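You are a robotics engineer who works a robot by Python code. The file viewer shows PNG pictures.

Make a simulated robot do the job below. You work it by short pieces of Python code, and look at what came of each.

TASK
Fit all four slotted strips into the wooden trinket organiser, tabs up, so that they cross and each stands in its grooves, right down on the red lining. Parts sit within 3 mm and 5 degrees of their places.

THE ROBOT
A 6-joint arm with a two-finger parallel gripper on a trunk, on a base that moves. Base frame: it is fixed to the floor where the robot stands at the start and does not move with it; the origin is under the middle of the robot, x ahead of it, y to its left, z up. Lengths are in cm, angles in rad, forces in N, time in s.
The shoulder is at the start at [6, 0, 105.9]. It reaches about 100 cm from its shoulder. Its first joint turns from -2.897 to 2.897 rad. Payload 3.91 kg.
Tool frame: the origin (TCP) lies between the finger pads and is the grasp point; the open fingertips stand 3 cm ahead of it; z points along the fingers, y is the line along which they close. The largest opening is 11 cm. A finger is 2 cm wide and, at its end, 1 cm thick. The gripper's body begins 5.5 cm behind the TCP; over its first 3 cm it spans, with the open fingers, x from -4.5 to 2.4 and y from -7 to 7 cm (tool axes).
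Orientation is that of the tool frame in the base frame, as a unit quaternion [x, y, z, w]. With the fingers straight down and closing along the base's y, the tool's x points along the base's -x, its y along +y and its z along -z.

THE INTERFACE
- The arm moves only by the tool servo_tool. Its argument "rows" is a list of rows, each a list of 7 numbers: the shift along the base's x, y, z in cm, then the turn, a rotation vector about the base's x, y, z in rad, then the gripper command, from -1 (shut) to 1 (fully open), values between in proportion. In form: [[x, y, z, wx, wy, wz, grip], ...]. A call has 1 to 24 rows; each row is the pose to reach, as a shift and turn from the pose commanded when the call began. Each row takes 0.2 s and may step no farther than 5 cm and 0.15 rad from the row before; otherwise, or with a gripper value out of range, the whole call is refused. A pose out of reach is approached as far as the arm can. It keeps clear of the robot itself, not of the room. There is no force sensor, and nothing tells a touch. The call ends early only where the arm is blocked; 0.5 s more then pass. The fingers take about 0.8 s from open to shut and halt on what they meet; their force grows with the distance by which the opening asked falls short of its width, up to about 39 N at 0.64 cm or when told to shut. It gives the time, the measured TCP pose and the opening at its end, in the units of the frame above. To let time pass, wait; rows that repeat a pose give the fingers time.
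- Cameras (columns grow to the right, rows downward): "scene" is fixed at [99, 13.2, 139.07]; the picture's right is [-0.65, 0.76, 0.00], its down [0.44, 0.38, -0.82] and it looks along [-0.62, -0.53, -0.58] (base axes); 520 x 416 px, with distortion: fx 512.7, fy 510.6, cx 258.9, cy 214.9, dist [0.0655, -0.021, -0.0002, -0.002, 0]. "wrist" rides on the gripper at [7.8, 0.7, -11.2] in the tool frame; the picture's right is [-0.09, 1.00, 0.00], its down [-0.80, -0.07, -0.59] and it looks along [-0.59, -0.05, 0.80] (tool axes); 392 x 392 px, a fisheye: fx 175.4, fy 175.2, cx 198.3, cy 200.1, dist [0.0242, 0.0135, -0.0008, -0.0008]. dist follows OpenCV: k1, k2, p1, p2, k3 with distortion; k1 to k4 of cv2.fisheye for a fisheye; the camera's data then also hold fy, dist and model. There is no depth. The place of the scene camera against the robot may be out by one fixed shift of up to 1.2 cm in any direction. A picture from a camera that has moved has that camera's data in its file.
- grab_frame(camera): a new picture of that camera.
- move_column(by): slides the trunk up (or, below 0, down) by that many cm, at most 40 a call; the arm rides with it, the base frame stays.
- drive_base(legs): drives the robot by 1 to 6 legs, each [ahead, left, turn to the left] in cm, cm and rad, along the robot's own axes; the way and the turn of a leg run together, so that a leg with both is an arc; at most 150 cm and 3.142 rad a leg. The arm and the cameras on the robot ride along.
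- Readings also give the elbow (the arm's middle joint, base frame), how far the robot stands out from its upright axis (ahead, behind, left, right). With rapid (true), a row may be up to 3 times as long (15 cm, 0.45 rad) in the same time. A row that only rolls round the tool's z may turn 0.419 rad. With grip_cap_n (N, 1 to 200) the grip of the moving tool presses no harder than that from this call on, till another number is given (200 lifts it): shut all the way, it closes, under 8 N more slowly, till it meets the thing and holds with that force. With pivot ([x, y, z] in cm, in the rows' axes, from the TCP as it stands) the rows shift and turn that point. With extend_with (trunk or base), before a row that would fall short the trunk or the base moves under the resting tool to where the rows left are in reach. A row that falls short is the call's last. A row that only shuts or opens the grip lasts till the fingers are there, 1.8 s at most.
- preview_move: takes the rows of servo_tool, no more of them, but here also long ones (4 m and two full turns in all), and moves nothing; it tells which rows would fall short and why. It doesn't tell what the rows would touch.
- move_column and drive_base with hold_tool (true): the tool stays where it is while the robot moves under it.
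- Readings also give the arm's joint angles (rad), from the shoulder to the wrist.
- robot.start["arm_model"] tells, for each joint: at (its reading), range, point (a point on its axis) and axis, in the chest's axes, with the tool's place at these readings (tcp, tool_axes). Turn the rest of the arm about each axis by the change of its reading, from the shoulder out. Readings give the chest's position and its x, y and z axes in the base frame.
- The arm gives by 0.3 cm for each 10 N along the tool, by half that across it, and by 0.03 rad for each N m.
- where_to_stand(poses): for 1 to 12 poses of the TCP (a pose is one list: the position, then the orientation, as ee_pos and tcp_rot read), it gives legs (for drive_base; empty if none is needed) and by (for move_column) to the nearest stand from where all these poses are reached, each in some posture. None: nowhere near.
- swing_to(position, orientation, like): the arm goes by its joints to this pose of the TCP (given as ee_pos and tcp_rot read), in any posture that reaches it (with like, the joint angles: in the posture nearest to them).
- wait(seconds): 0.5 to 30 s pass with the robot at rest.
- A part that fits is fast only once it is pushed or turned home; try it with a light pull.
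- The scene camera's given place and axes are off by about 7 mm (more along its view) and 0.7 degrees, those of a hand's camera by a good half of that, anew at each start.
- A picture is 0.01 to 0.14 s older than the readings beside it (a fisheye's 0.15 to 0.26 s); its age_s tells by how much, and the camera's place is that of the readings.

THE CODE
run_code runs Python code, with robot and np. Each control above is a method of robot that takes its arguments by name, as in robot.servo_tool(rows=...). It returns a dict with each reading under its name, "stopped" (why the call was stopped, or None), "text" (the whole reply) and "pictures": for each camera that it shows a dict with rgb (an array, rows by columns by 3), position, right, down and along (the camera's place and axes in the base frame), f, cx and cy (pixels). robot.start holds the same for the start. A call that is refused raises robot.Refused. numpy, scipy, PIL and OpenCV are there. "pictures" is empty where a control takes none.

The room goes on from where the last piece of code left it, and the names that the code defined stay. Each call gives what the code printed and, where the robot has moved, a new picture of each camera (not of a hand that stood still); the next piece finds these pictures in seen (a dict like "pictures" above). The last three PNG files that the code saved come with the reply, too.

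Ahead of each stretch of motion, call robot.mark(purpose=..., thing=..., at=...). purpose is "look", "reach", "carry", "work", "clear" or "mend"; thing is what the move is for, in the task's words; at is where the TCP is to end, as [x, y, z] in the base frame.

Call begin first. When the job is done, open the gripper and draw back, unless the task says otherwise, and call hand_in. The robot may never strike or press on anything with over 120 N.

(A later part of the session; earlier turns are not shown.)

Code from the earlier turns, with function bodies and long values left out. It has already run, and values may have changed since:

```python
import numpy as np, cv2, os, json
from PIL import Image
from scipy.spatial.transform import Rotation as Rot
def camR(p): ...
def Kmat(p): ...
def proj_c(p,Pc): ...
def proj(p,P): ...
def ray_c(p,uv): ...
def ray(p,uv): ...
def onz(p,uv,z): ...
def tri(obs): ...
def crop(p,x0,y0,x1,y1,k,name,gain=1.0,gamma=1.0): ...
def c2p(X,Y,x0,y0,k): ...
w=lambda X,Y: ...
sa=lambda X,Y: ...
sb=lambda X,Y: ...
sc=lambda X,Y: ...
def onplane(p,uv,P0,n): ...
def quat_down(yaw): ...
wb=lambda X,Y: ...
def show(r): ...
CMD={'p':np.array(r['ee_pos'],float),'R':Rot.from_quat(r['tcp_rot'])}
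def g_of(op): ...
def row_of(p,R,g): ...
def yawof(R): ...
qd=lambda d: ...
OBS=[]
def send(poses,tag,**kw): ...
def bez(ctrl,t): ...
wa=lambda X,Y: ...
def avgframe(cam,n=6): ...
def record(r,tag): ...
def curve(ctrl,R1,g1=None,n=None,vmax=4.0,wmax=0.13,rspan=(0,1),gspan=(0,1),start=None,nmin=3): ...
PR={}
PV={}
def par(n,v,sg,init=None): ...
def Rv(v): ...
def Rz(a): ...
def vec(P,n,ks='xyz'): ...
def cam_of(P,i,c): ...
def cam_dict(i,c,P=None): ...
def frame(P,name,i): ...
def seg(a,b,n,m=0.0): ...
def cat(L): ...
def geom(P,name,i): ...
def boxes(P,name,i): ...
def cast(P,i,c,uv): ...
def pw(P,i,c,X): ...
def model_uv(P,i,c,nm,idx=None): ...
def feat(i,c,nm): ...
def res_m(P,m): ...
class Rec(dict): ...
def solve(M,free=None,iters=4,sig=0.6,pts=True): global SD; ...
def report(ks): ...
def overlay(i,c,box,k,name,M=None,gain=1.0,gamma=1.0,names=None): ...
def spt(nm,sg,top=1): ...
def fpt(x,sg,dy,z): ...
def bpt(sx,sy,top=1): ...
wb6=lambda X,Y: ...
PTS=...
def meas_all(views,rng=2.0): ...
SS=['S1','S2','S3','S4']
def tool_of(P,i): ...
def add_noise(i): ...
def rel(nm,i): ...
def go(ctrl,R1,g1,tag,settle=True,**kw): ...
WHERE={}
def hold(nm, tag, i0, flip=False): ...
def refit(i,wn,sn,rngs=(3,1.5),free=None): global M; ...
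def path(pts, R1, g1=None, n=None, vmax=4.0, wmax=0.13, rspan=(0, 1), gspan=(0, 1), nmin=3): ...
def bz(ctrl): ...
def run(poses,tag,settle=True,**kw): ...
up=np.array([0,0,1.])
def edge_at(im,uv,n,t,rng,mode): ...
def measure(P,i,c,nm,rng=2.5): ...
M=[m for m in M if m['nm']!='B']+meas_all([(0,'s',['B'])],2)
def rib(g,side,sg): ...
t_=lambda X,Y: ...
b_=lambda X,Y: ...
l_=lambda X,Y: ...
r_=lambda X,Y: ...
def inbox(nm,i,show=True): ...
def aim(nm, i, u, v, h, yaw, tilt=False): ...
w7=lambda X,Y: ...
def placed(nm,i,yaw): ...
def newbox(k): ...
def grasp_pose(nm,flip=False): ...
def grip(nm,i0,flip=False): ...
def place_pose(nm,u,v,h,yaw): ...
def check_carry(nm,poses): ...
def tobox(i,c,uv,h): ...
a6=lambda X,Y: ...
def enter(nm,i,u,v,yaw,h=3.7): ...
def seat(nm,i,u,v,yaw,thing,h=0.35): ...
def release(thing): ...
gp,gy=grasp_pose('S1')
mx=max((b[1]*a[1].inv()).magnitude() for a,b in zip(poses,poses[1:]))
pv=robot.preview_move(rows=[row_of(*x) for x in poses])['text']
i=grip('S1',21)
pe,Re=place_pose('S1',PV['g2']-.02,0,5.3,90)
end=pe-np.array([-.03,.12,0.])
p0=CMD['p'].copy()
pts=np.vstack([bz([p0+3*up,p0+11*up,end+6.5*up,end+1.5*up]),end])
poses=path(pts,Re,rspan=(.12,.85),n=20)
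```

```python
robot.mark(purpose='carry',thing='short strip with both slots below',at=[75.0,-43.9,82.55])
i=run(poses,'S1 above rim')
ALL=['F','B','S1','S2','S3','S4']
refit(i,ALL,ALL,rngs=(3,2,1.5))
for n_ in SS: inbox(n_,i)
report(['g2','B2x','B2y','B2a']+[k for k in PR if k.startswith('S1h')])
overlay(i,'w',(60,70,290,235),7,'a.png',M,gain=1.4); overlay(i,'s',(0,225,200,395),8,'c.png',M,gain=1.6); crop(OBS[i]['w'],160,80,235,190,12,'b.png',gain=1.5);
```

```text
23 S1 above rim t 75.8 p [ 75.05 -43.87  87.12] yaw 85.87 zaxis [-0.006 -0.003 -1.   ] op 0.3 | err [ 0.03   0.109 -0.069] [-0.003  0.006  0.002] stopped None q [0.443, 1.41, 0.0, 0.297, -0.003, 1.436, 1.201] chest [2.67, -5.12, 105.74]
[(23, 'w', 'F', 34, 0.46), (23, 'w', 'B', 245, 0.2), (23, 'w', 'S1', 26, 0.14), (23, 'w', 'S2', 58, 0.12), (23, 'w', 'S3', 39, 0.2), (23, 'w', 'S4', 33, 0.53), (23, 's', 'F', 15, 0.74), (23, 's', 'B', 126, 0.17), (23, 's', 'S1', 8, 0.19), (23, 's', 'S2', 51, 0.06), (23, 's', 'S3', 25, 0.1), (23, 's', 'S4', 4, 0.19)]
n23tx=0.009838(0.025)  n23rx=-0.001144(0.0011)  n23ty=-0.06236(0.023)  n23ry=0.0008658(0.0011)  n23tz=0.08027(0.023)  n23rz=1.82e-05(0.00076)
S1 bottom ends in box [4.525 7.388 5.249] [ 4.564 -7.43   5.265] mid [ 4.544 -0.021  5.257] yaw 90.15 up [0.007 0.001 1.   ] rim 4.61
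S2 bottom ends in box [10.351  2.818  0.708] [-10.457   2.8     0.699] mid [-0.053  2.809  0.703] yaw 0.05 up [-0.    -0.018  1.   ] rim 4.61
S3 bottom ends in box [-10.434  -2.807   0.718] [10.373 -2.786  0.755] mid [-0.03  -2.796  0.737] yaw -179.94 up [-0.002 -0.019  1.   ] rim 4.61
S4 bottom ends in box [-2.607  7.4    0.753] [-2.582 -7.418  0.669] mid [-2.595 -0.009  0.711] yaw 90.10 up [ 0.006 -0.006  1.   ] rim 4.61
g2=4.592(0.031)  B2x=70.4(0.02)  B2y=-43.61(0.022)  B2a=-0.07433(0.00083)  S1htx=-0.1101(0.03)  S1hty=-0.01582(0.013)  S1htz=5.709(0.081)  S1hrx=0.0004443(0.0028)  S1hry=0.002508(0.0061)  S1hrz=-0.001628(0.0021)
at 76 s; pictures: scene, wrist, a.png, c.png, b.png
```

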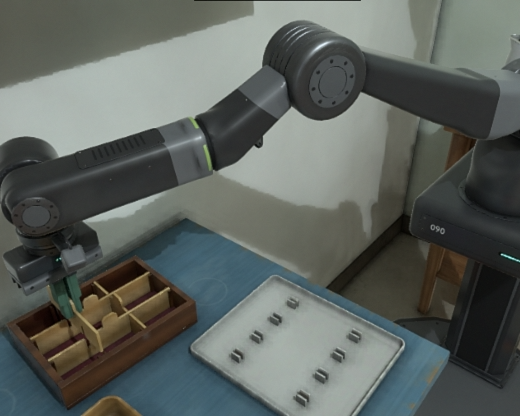

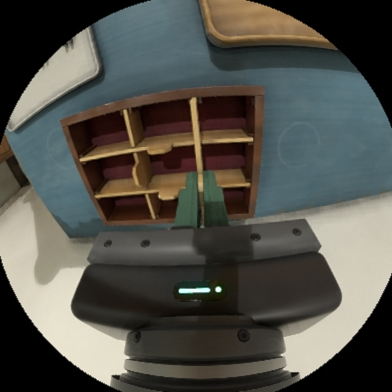

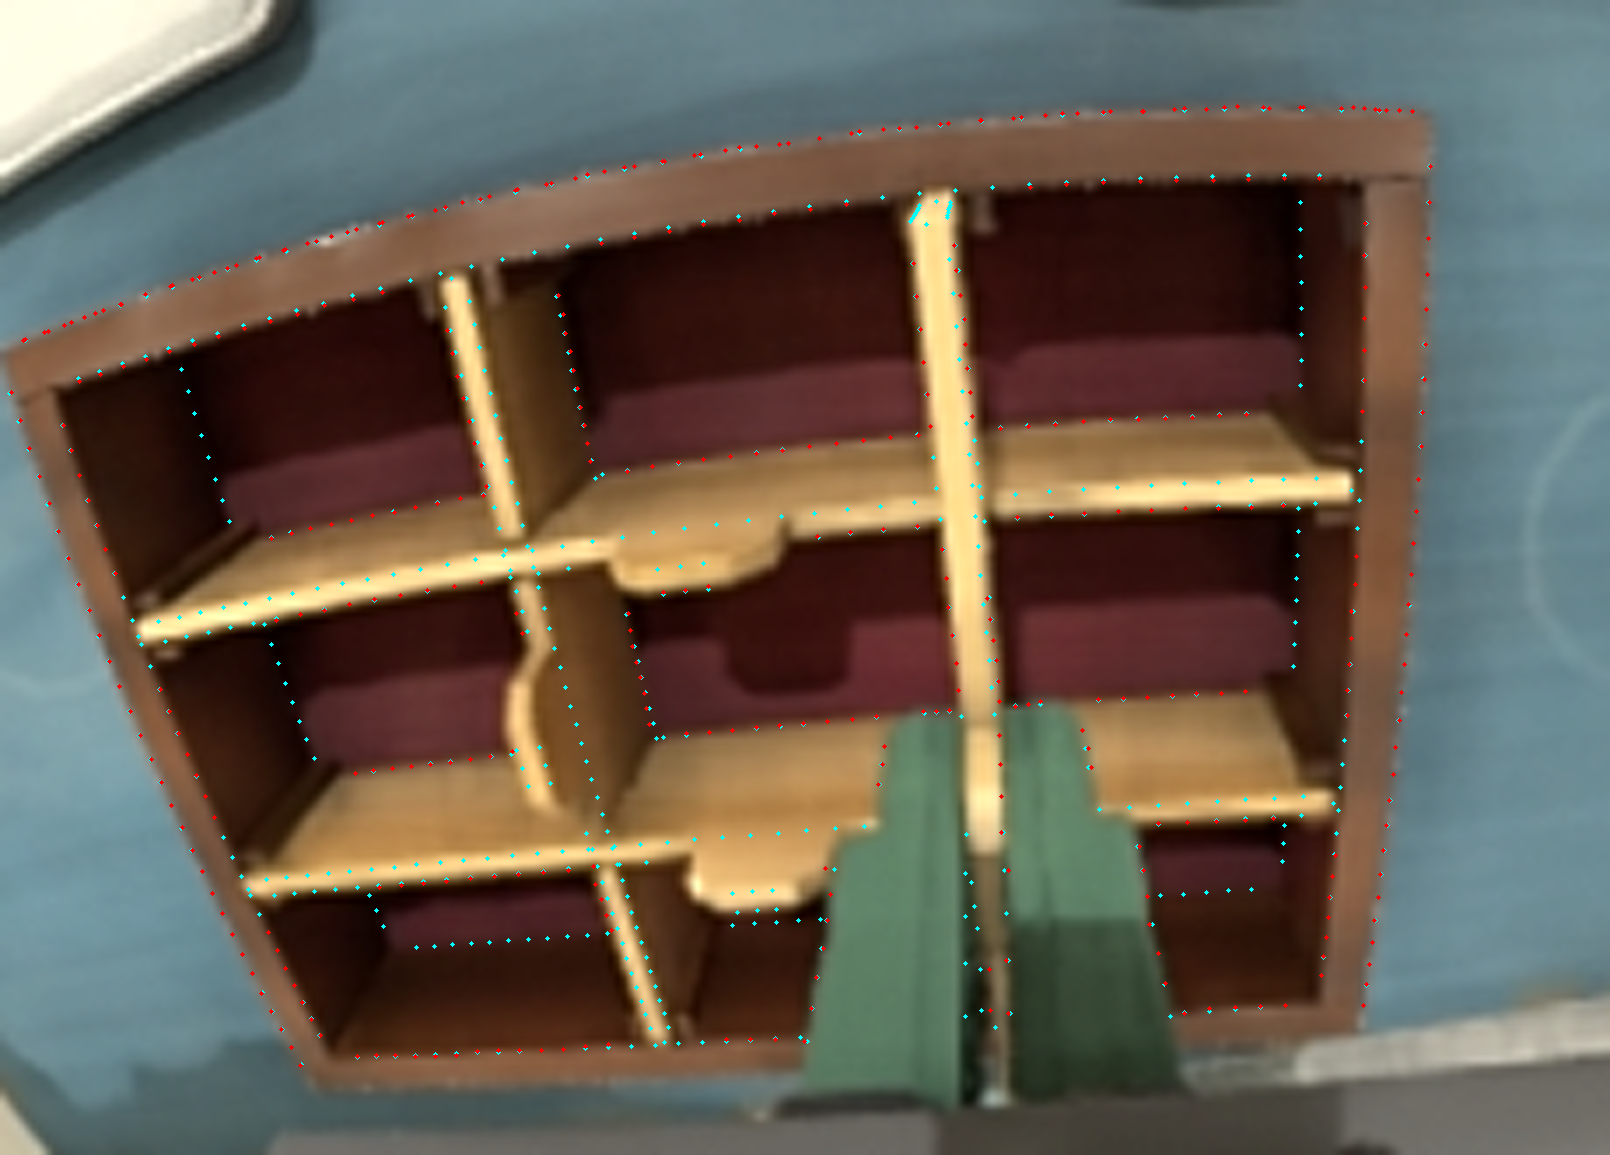

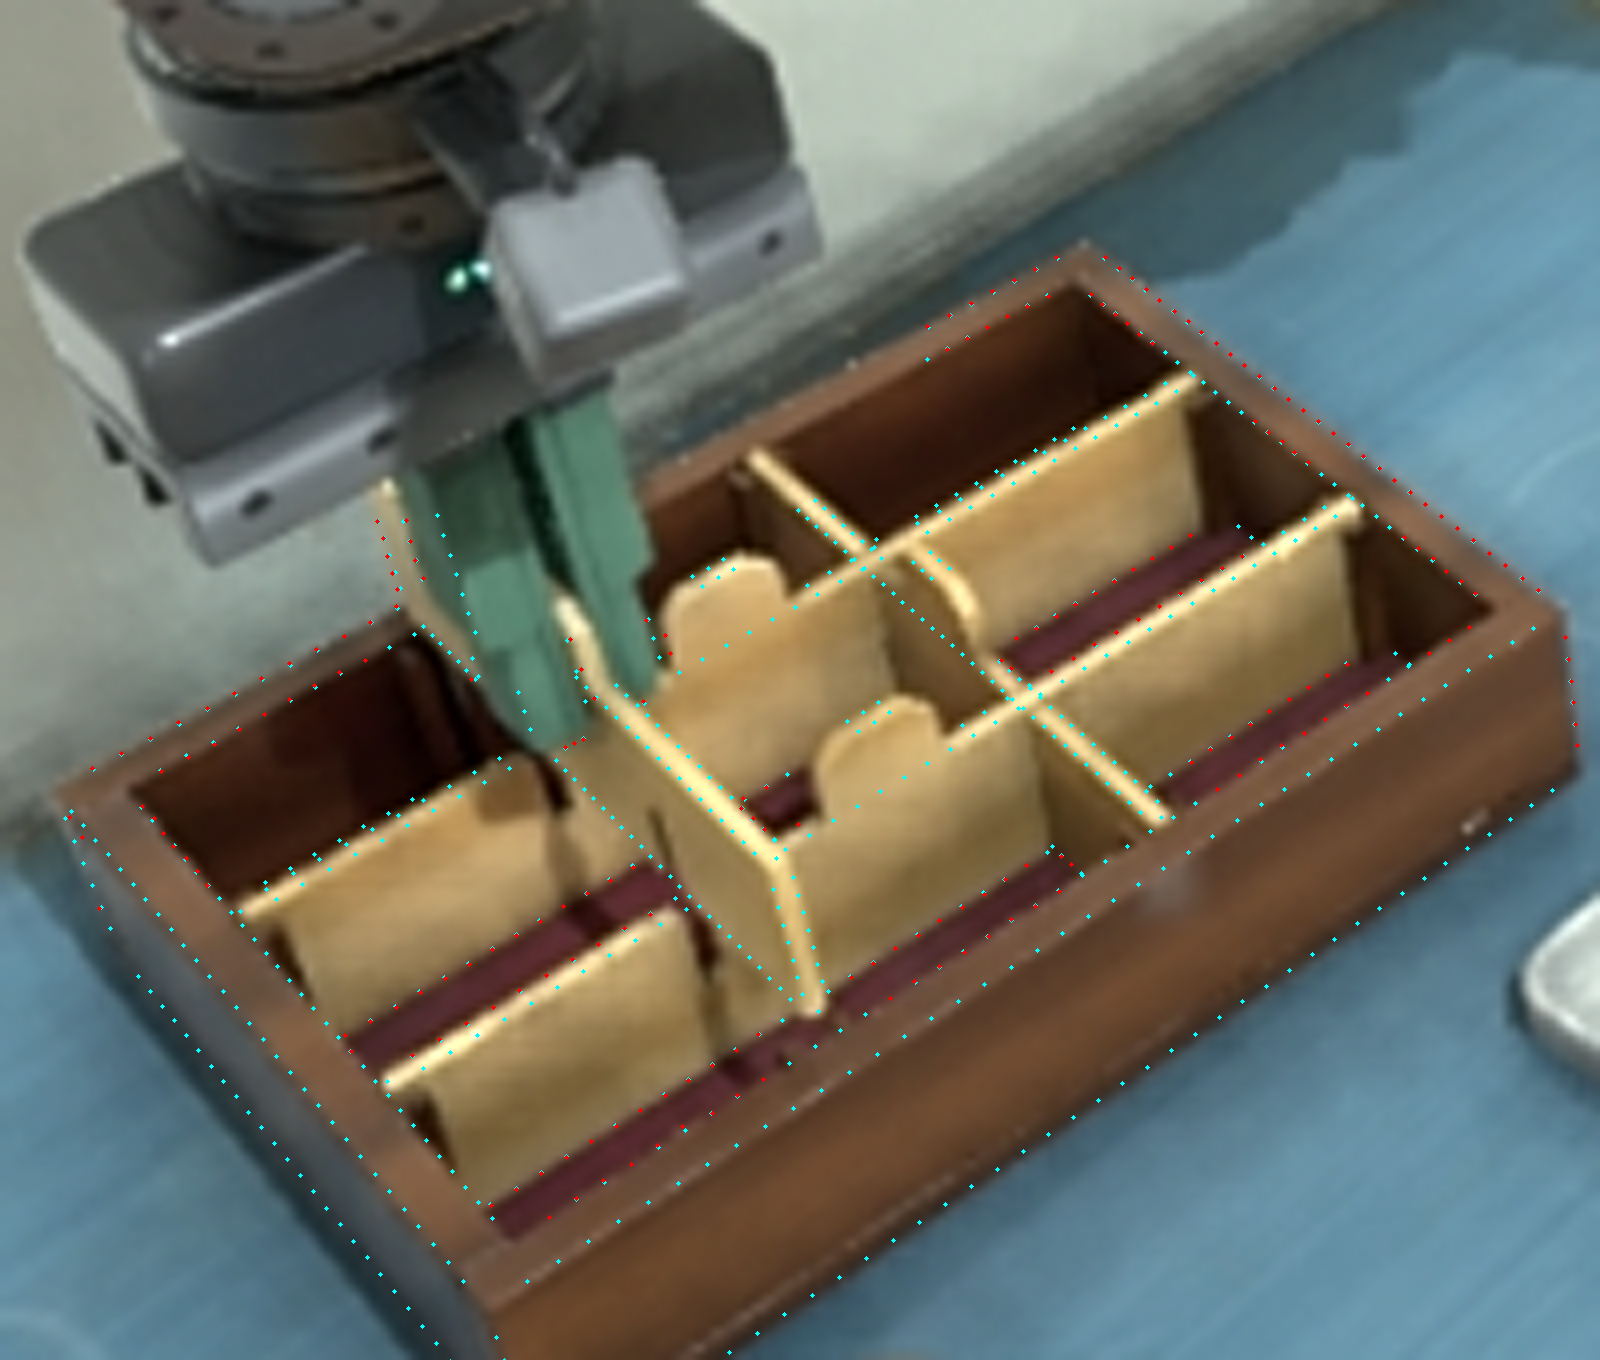

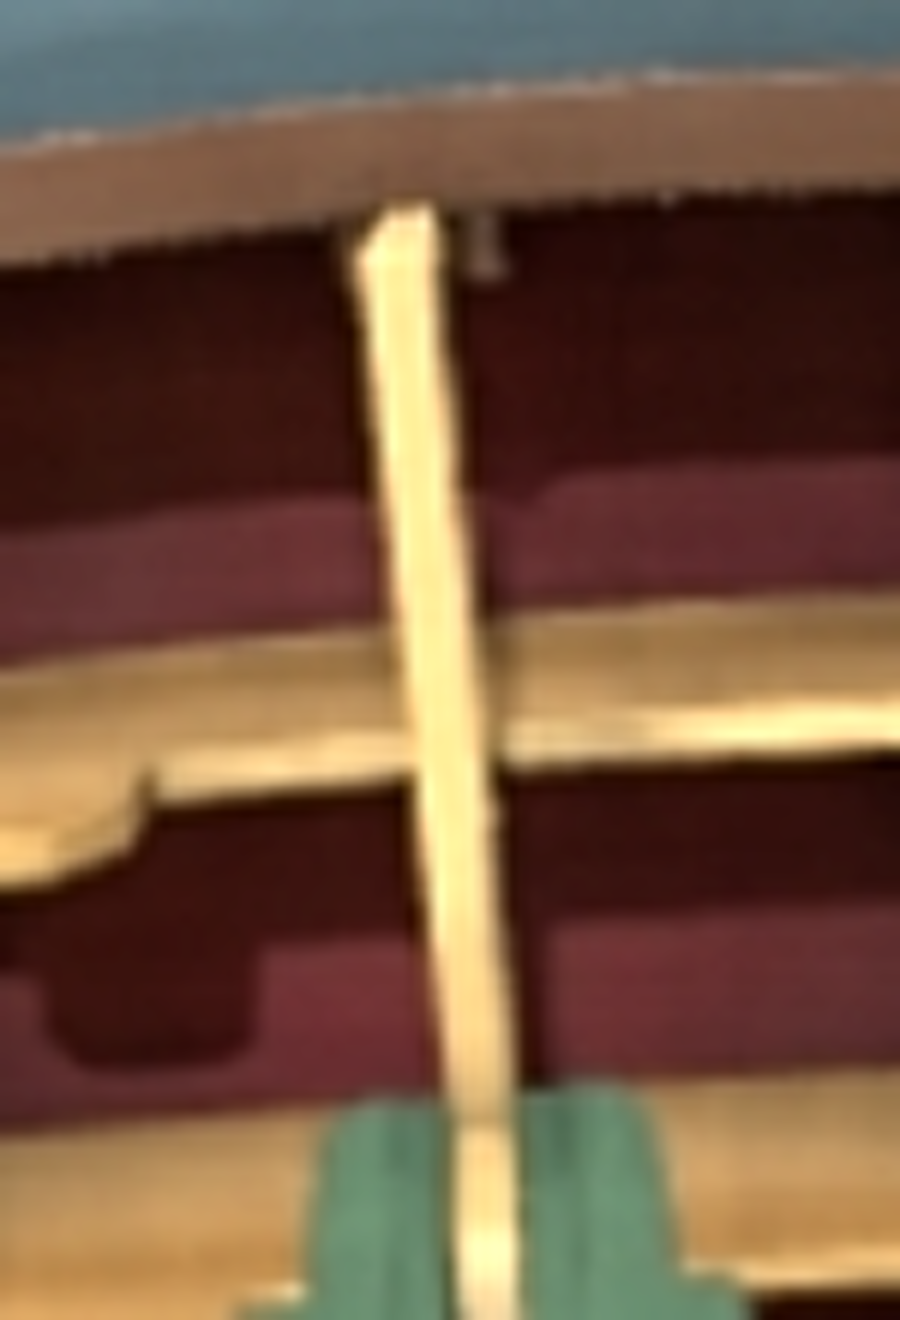

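```python
i=enter('S1',23,4.58,-0.01,90.1)
refit(i,ALL,ALL,rngs=(3,1.5))
inbox('S1',i); report(['B2x','B2y','B2a']+[k for k in PR if k.startswith('S1h')])
overlay(i,'w',(50,70,290,235),6,'a.png',None,gain=1.4); overlay(i,'s',(0,225,200,395),8,'c.png',None,gain=1.6);
```

```text
shift [ 0.037  0.008 -1.557] turn [ 0.     0.    -0.001]
24 S1 entered t 77.8 p [ 74.99 -43.87  86.12] yaw 86.03 zaxis [-0.003  0.009 -1.   ] op 0.3 | err [-0.066  0.101  0.488] [0.009 0.003 0.005] stopped None q [0.445, 1.428, 0.0, 0.288, 0.005, 1.431, 1.194] chest [2.52, -5.18, 105.74]
[(24, 'w', 'F', 36, 0.51), (24, 'w', 'B', 167, 0.21), (24, 'w', 'S1', 27, 0.24), (24, 'w', 'S2', 58, 0.14), (24, 'w', 'S3', 38, 0.24), (24, 'w', 'S4', 31, 0.46), (24, 's', 'F', 14, 0.6), (24, 's', 'B', 127, 0.15), (24, 's', 'S1', 10, 0.48), (24, 's', 'S2', 52, 0.08), (24, 's', 'S3', 25, 0.09), (24, 's', 'S4', 4, 0.18)]
n24tx=-0.01707(0.024)  n24rx=-0.0007014(0.0011)  n24ty=-0.09554(0.022)  n24ry=0.0002509(0.0011)  n24tz=0.06906(0.023)  n24rz=-0.0002801(0.0008)
S1 bottom ends in box [4.45  7.365 4.326] [ 4.538 -7.451  4.177] mid [ 4.494 -0.043  4.251] yaw 90.34 up [ 0.005 -0.01   1.   ] rim 4.61
B2x=70.4(0.019)  B2y=-43.61(0.021)  B2a=-0.07418(0.00081)  S1htx=-0.119(0.03)  S1hty=-0.01993(0.011)  S1htz=5.707(0.077)  S1hrx=0.0005262(0.0026)  S1hry=0.002812(0.0061)  S1hrz=-0.002491(0.0019)
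at 78 s; pictures: scene, wrist, a.png, c.png
```

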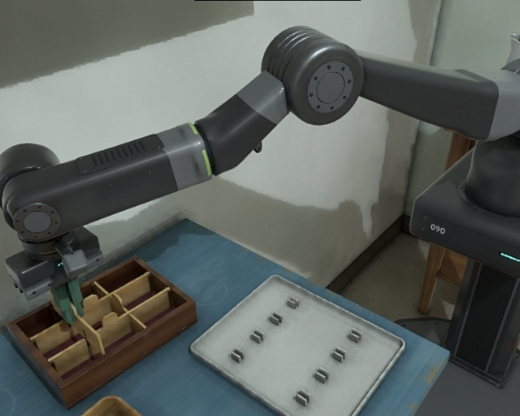

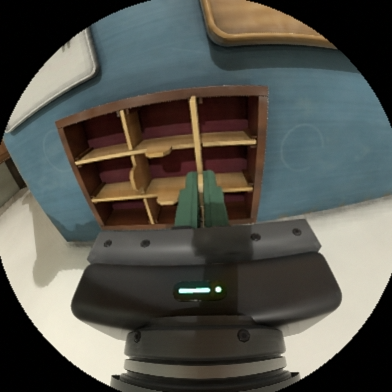

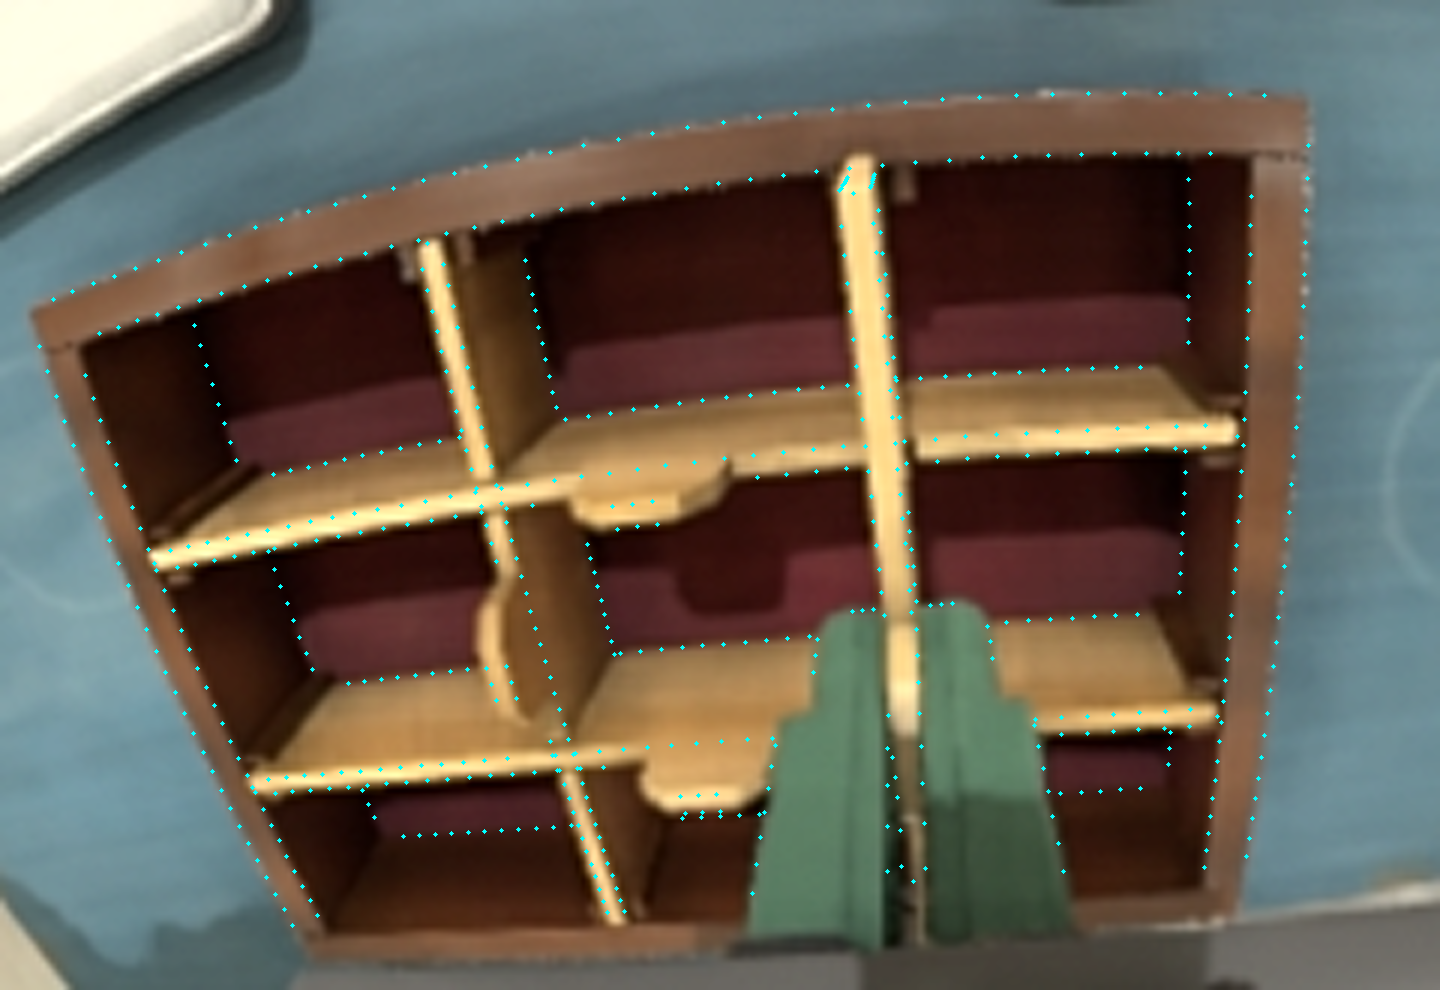

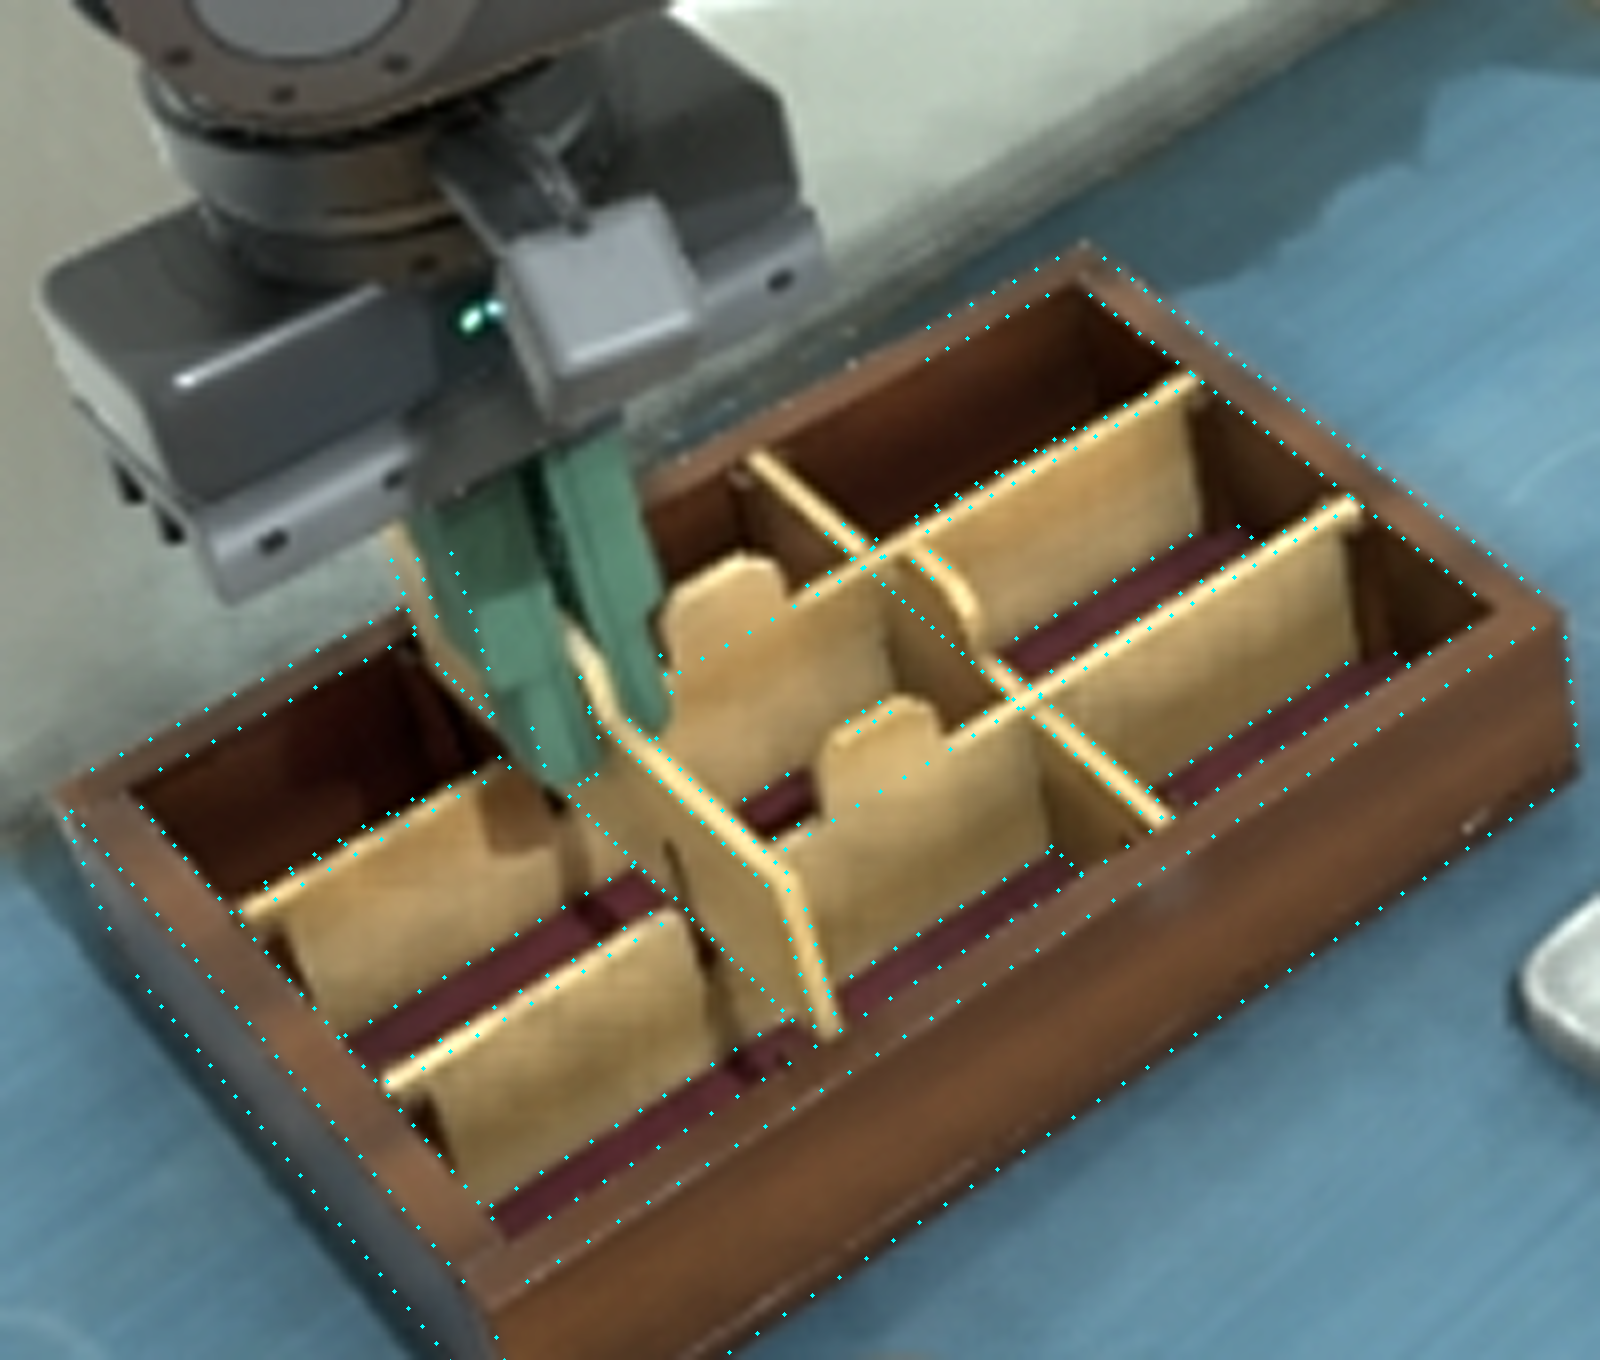

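```python
A_=[crop(OBS[j]['w'],178,88,212,122,20,'a.png',gain=1.5) for j in (22,23,24)]
Image.fromarray(np.hstack(A_)).save('a.png')
B_=[crop(OBS[j]['s'],38,275,118,365,10,'b.png',gain=1.6) for j in (23,24)]
Image.fromarray(np.hstack(B_)).save('b.png')
A_=[crop(OBS[j]['w'],185,160,220,232,14,'c.png',gain=1.5) for j in (22,23,24)]
Image.fromarray(np.hstack(A_)).save('c.png')
```

```text
at 78 s; pictures: b.png, c.png
```

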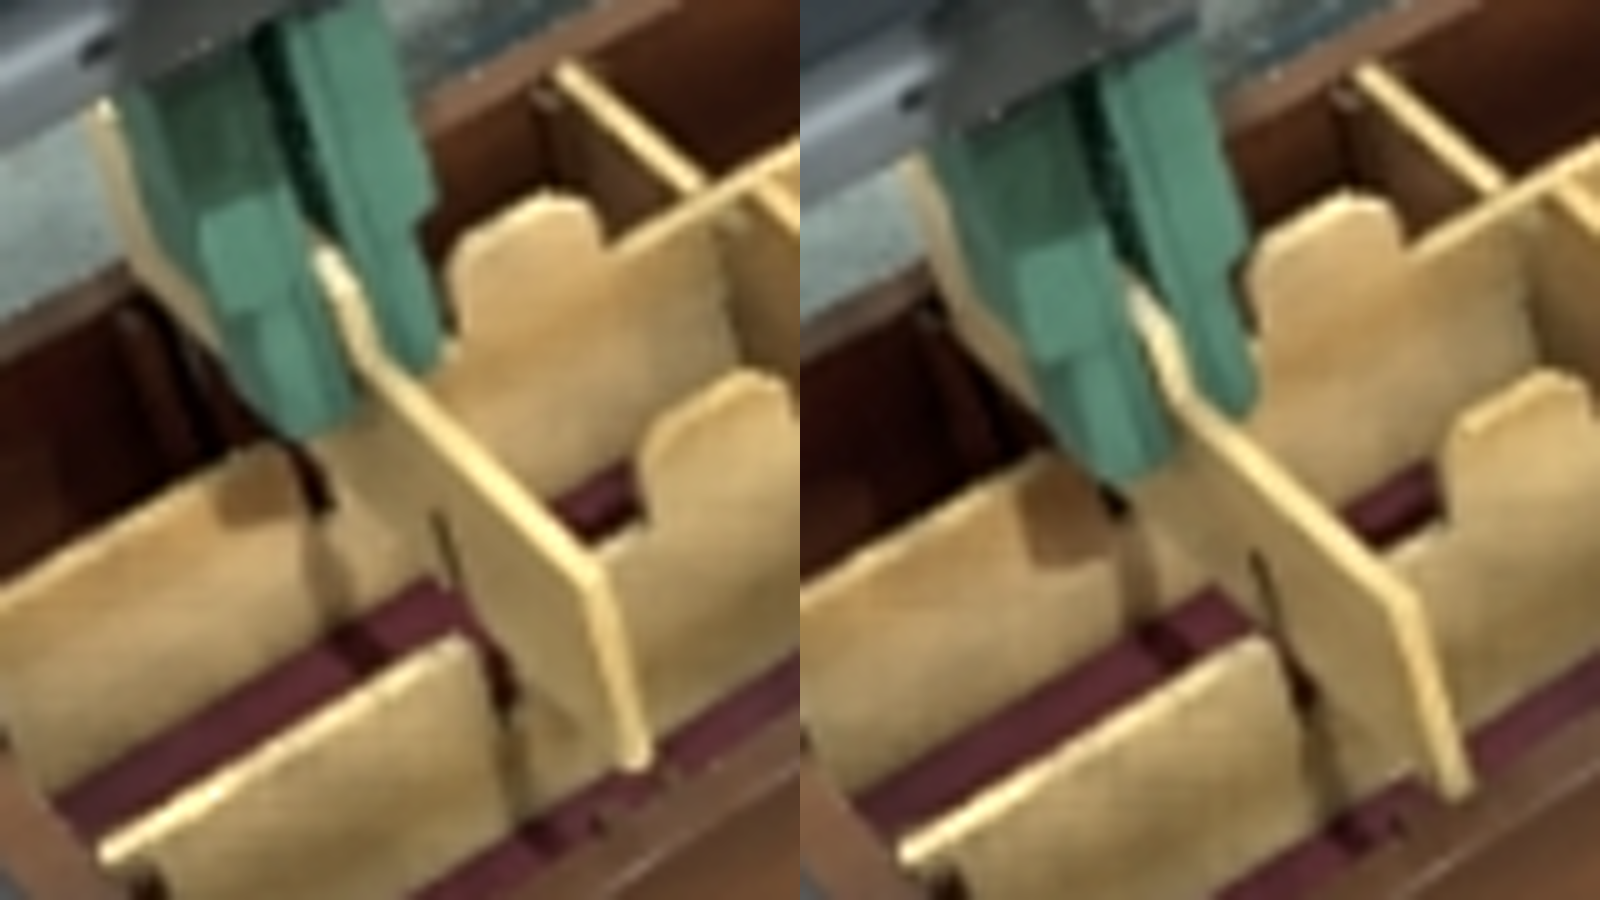

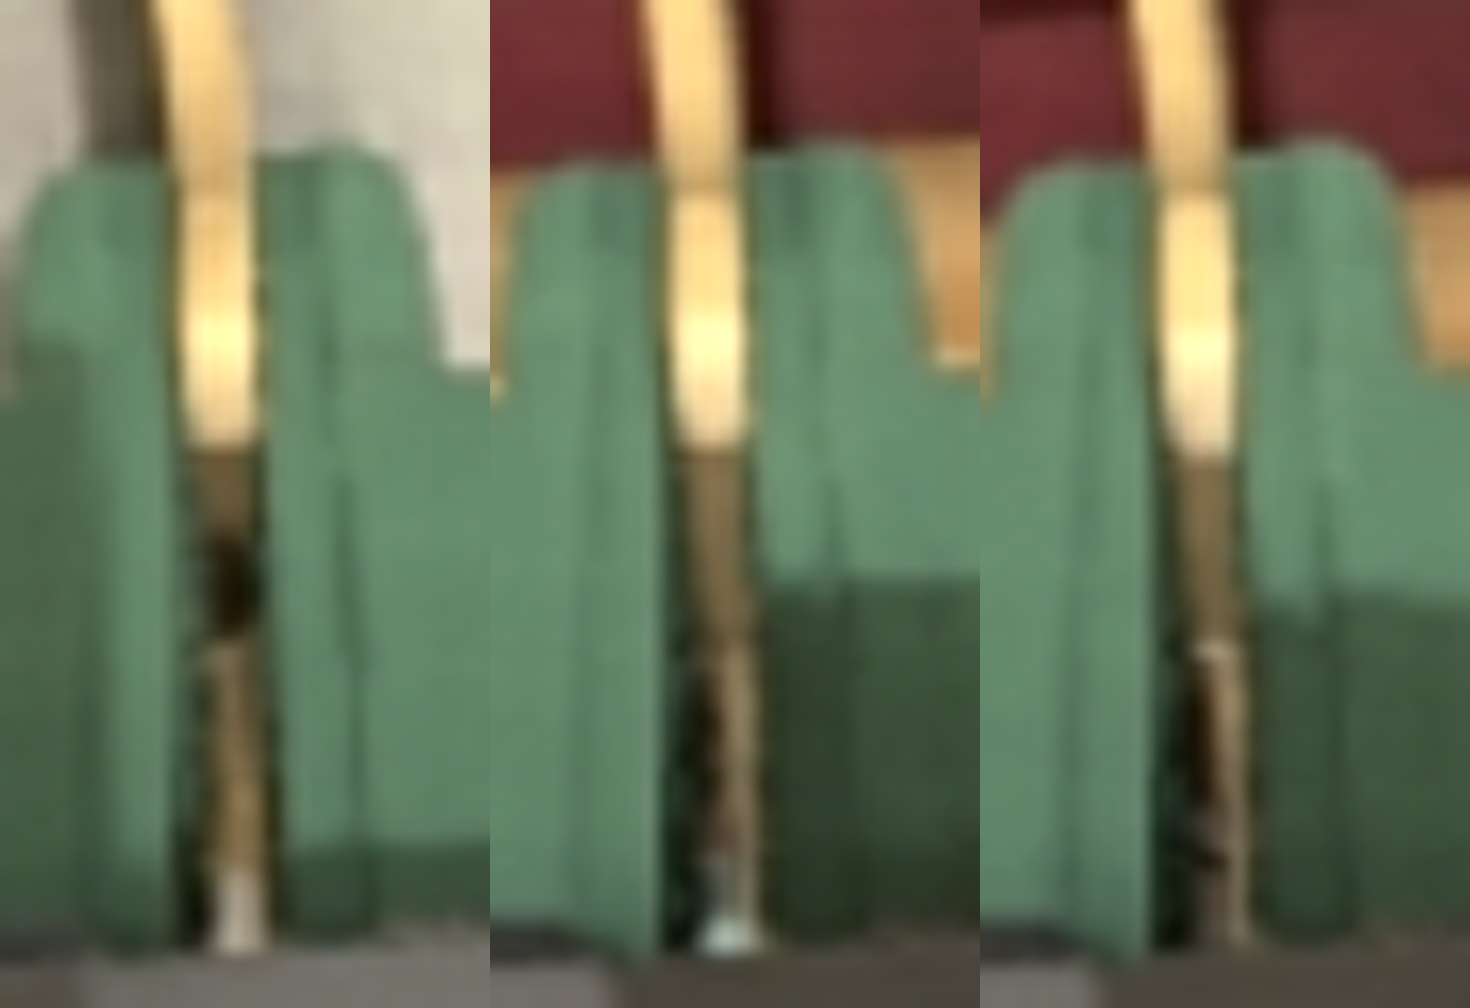

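View /workdir/runs/start0/a.png

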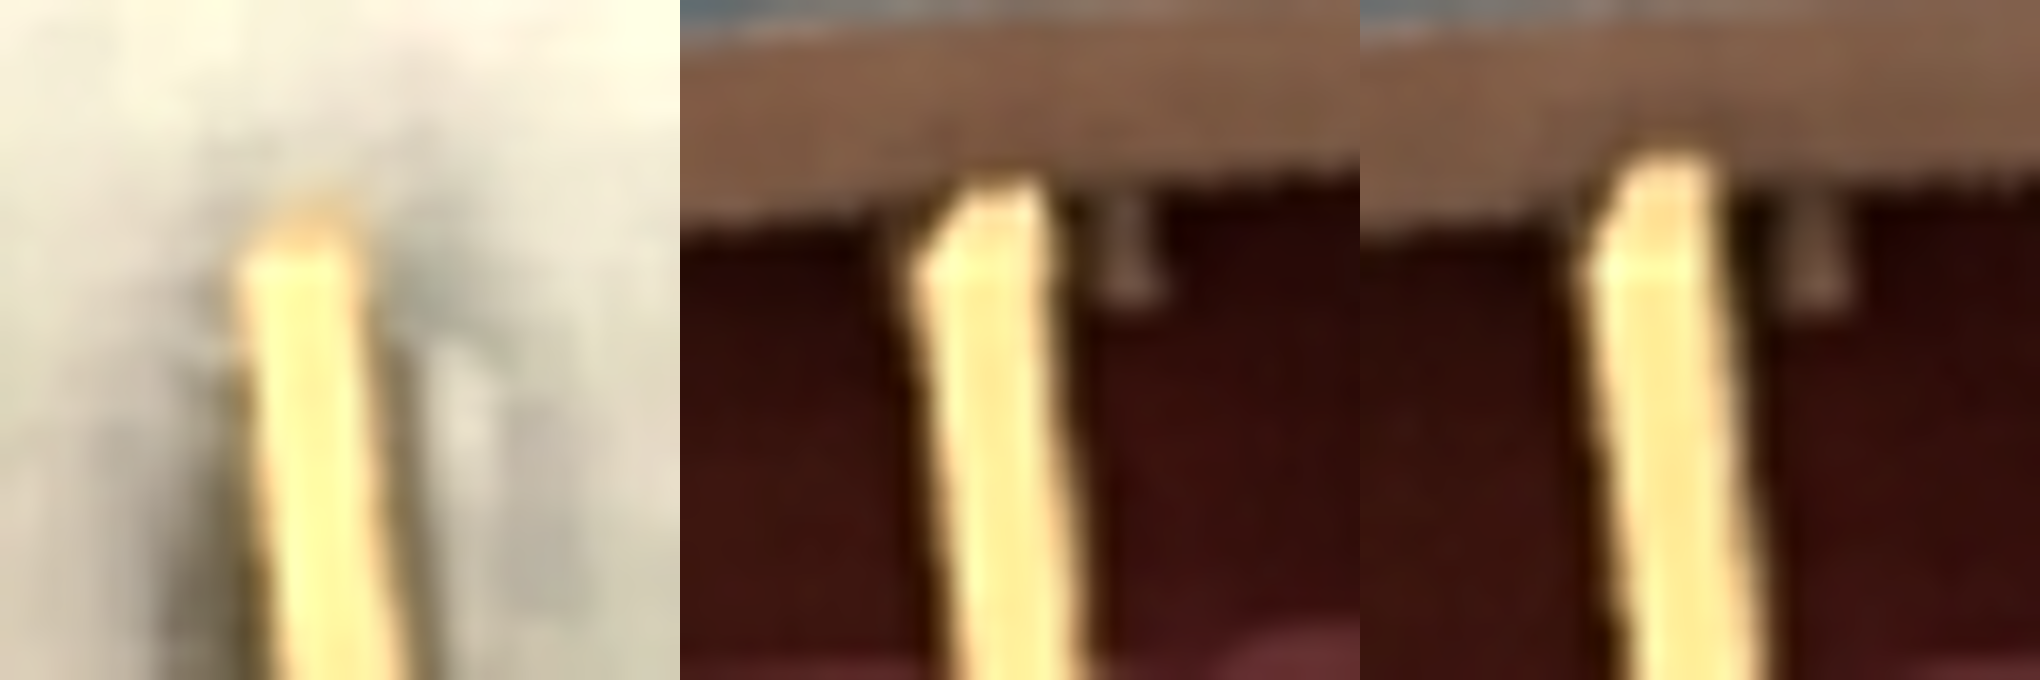

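```python
def newhold(nm,old,new):
    for k,sg in (('tx',.3),('ty',.03),('tz',.1),('rx',.004),('ry',.06),('rz',.004)): par(nm+new+k,PV[nm+old+k],sg)
    WHERE[nm]=new
newhold('S1','h','h2'); OBS[24]['where']=dict(WHERE)
M=[m for m in M if not(m['i']==24 and m['nm']=='S1' and m['c']=='s')]
z_=lambda X,Y:np.array(c2p(X,Y,178,88,20)); y_=lambda X,Y:np.array(c2p(X,Y,38,275,10))
PTS+=[(23,'w',spt('S1',1,0),z_(325,194),.25),(23,'w',spt('S1',1,1),z_(295,262),.4),(24,'w',spt('S1',1,0),z_(308,162),.25),(24,'w',spt('S1',1,1),z_(288,262),.4),
(23,'s',spt('S1',1,0),y_(635,765),.4),(23,'s',spt('S1',1,1),y_(592,572),.4),(24,'s',spt('S1',1,0),y_(657,793),.4),(24,'s',spt('S1',1,1),y_(600,600),.4)]
solve(M,iters=3)
for rng in (2,1.5):
    M=[m for m in M if not(m['i']==24 and m['nm']=='S1')]+meas_all([(24,'w',['S1']),(24,'s',['S1'])],rng); solve(M,iters=2)
print([np.round(pw(PV,q[0],q[1],q[2](PV,q[0]))[0]-q[3],2).tolist() for q in PTS[-8:]])
report([k for k in PR if k.startswith('S1h')]+['Bbh','Bw','Ls'])
inbox('S1',23); inbox('S1',24); inbox('S4',8); inbox('S4',9);
```

```text
[[-0.33, 0.44], [-0.25, 0.21], [-0.08, 0.08], [-0.37, 0.17], [0.8, -0.02], [-0.17, 0.07], [0.54, 0.31], [0.22, -0.22]]
S1htx=-0.05988(0.023)  S1hty=-0.01096(0.013)  S1htz=5.673(0.067)  S1hrx=-0.001062(0.0026)  S1hry=0.003809(0.005)  S1hrz=0.0003837(0.002)  S1h2tx=0.1536(0.029)  S1h2ty=-0.0197(0.014)  S1h2tz=5.665(0.07)  S1h2rx=0.0007053(0.0029)  S1h2ry=0.04839(0.0077)  S1h2rz=-0.001968(0.0023)  Bbh=8.42(0.01)  Bw=0.9418(0.011)  Ls=14.83(0.027)
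S1 bottom ends in box [4.551 7.452 5.296] [ 4.556 -7.379  5.29 ] mid [4.553 0.036 5.293] yaw 90.02 up [ 0.006 -0.     1.   ] rim 4.6
S1 bottom ends in box [4.466 7.634 4.711] [ 4.538 -7.174  3.886] mid [4.502 0.23  4.299] yaw 90.28 up [ 0.006 -0.056  0.998] rim 4.6
S4 bottom ends in box [-2.616  7.481  4.981] [-2.543 -7.35   4.912] mid [-2.579  0.066  4.946] yaw 90.28 up [ 0.004 -0.005  1.   ] rim 4.6
S4 bottom ends in box [-2.602  7.406  3.876] [-2.575 -7.425  3.827] mid [-2.589 -0.01   3.851] yaw 90.11 up [ 0.005 -0.003  1.   ] rim 4.6
at 78 s; pictures: none, as the robot has not moved
```

```python
pb,Rb=frame(PV,'B',24); uh=Rb[:,0]; vh=Rb[:,1]
p0=CMD['p'].copy(); R0=CMD['R']
R1=Rot.from_rotvec(-0.04*uh)*R0; p1=p0+[0,0,1.4]+0.02*uh
robot.mark(purpose='mend',thing='short strip with both slots below',at=list(map(float,p1)))
poses=path(bz([p0,p1]),R1,n=5,rspan=(.35,1))
newhold('S1','h2','h3')
i=run(poses,'S1 lifted')
refit(i,ALL,ALL,rngs=(3,1.5))
inbox('S1',i); report(['B2x','B2y','B2a']+[k for k in PR if k.startswith('S1h3')])
Image.fromarray(np.hstack([crop(OBS[j]['w'],178,88,212,122,20,'d.png',gain=1.5) for j in (23,i)])).save('d.png')
Image.fromarray(np.hstack([crop(OBS[j]['s'],38,275,118,365,10,'e.png',gain=1.6) for j in (23,i)])).save('e.png')
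```

```text
25 S1 lifted t 79.6 p [ 74.92 -43.89  87.04] yaw 86.03 zaxis [-0.007 -0.034 -0.999] op 0.3 | err [-0.156  0.082  0.008] [0.006 0.004 0.005] stopped None q [0.435, 1.398, 0.0, 0.332, -0.035, 1.401, 1.213] chest [2.72, -5.27, 105.86]
[(25, 'w', 'F', 35, 0.49), (25, 'w', 'B', 165, 0.18), (25, 'w', 'S1', 25, 0.12), (25, 'w', 'S2', 58, 0.15), (25, 'w', 'S3', 44, 0.23), (25, 'w', 'S4', 31, 0.45), (25, 's', 'F', 13, 0.85), (25, 's', 'B', 124, 0.14), (25, 's', 'S1', 7, 0.09), (25, 's', 'S2', 51, 0.06), (25, 's', 'S3', 25, 0.11), (25, 's', 'S4', 4, 0.16)]
n25tx=0.0321(0.023)  n25rx=-0.001306(0.0011)  n25ty=-0.06133(0.022)  n25ry=-0.0002418(0.0011)  n25tz=-0.008935(0.023)  n25rz=-0.00114(0.0008)
S1 bottom ends in box [4.51  7.316 5.167] [ 4.575 -7.513  5.224] mid [ 4.543 -0.099  5.196] yaw 90.25 up [0.005 0.004 1.   ] rim 4.6
B2x=70.4(0.018)  B2y=-43.6(0.02)  B2a=-0.07405(0.00078)  S1h3tx=0.04432(0.17)  S1h3ty=-0.01774(0.016)  S1h3tz=5.672(0.097)  S1h3rx=0.0007237(0.0033)  S1h3ry=0.03177(0.027)  S1h3rz=-0.002205(0.0029)
at 80 s; pictures: scene, wrist, d.png, e.png
```

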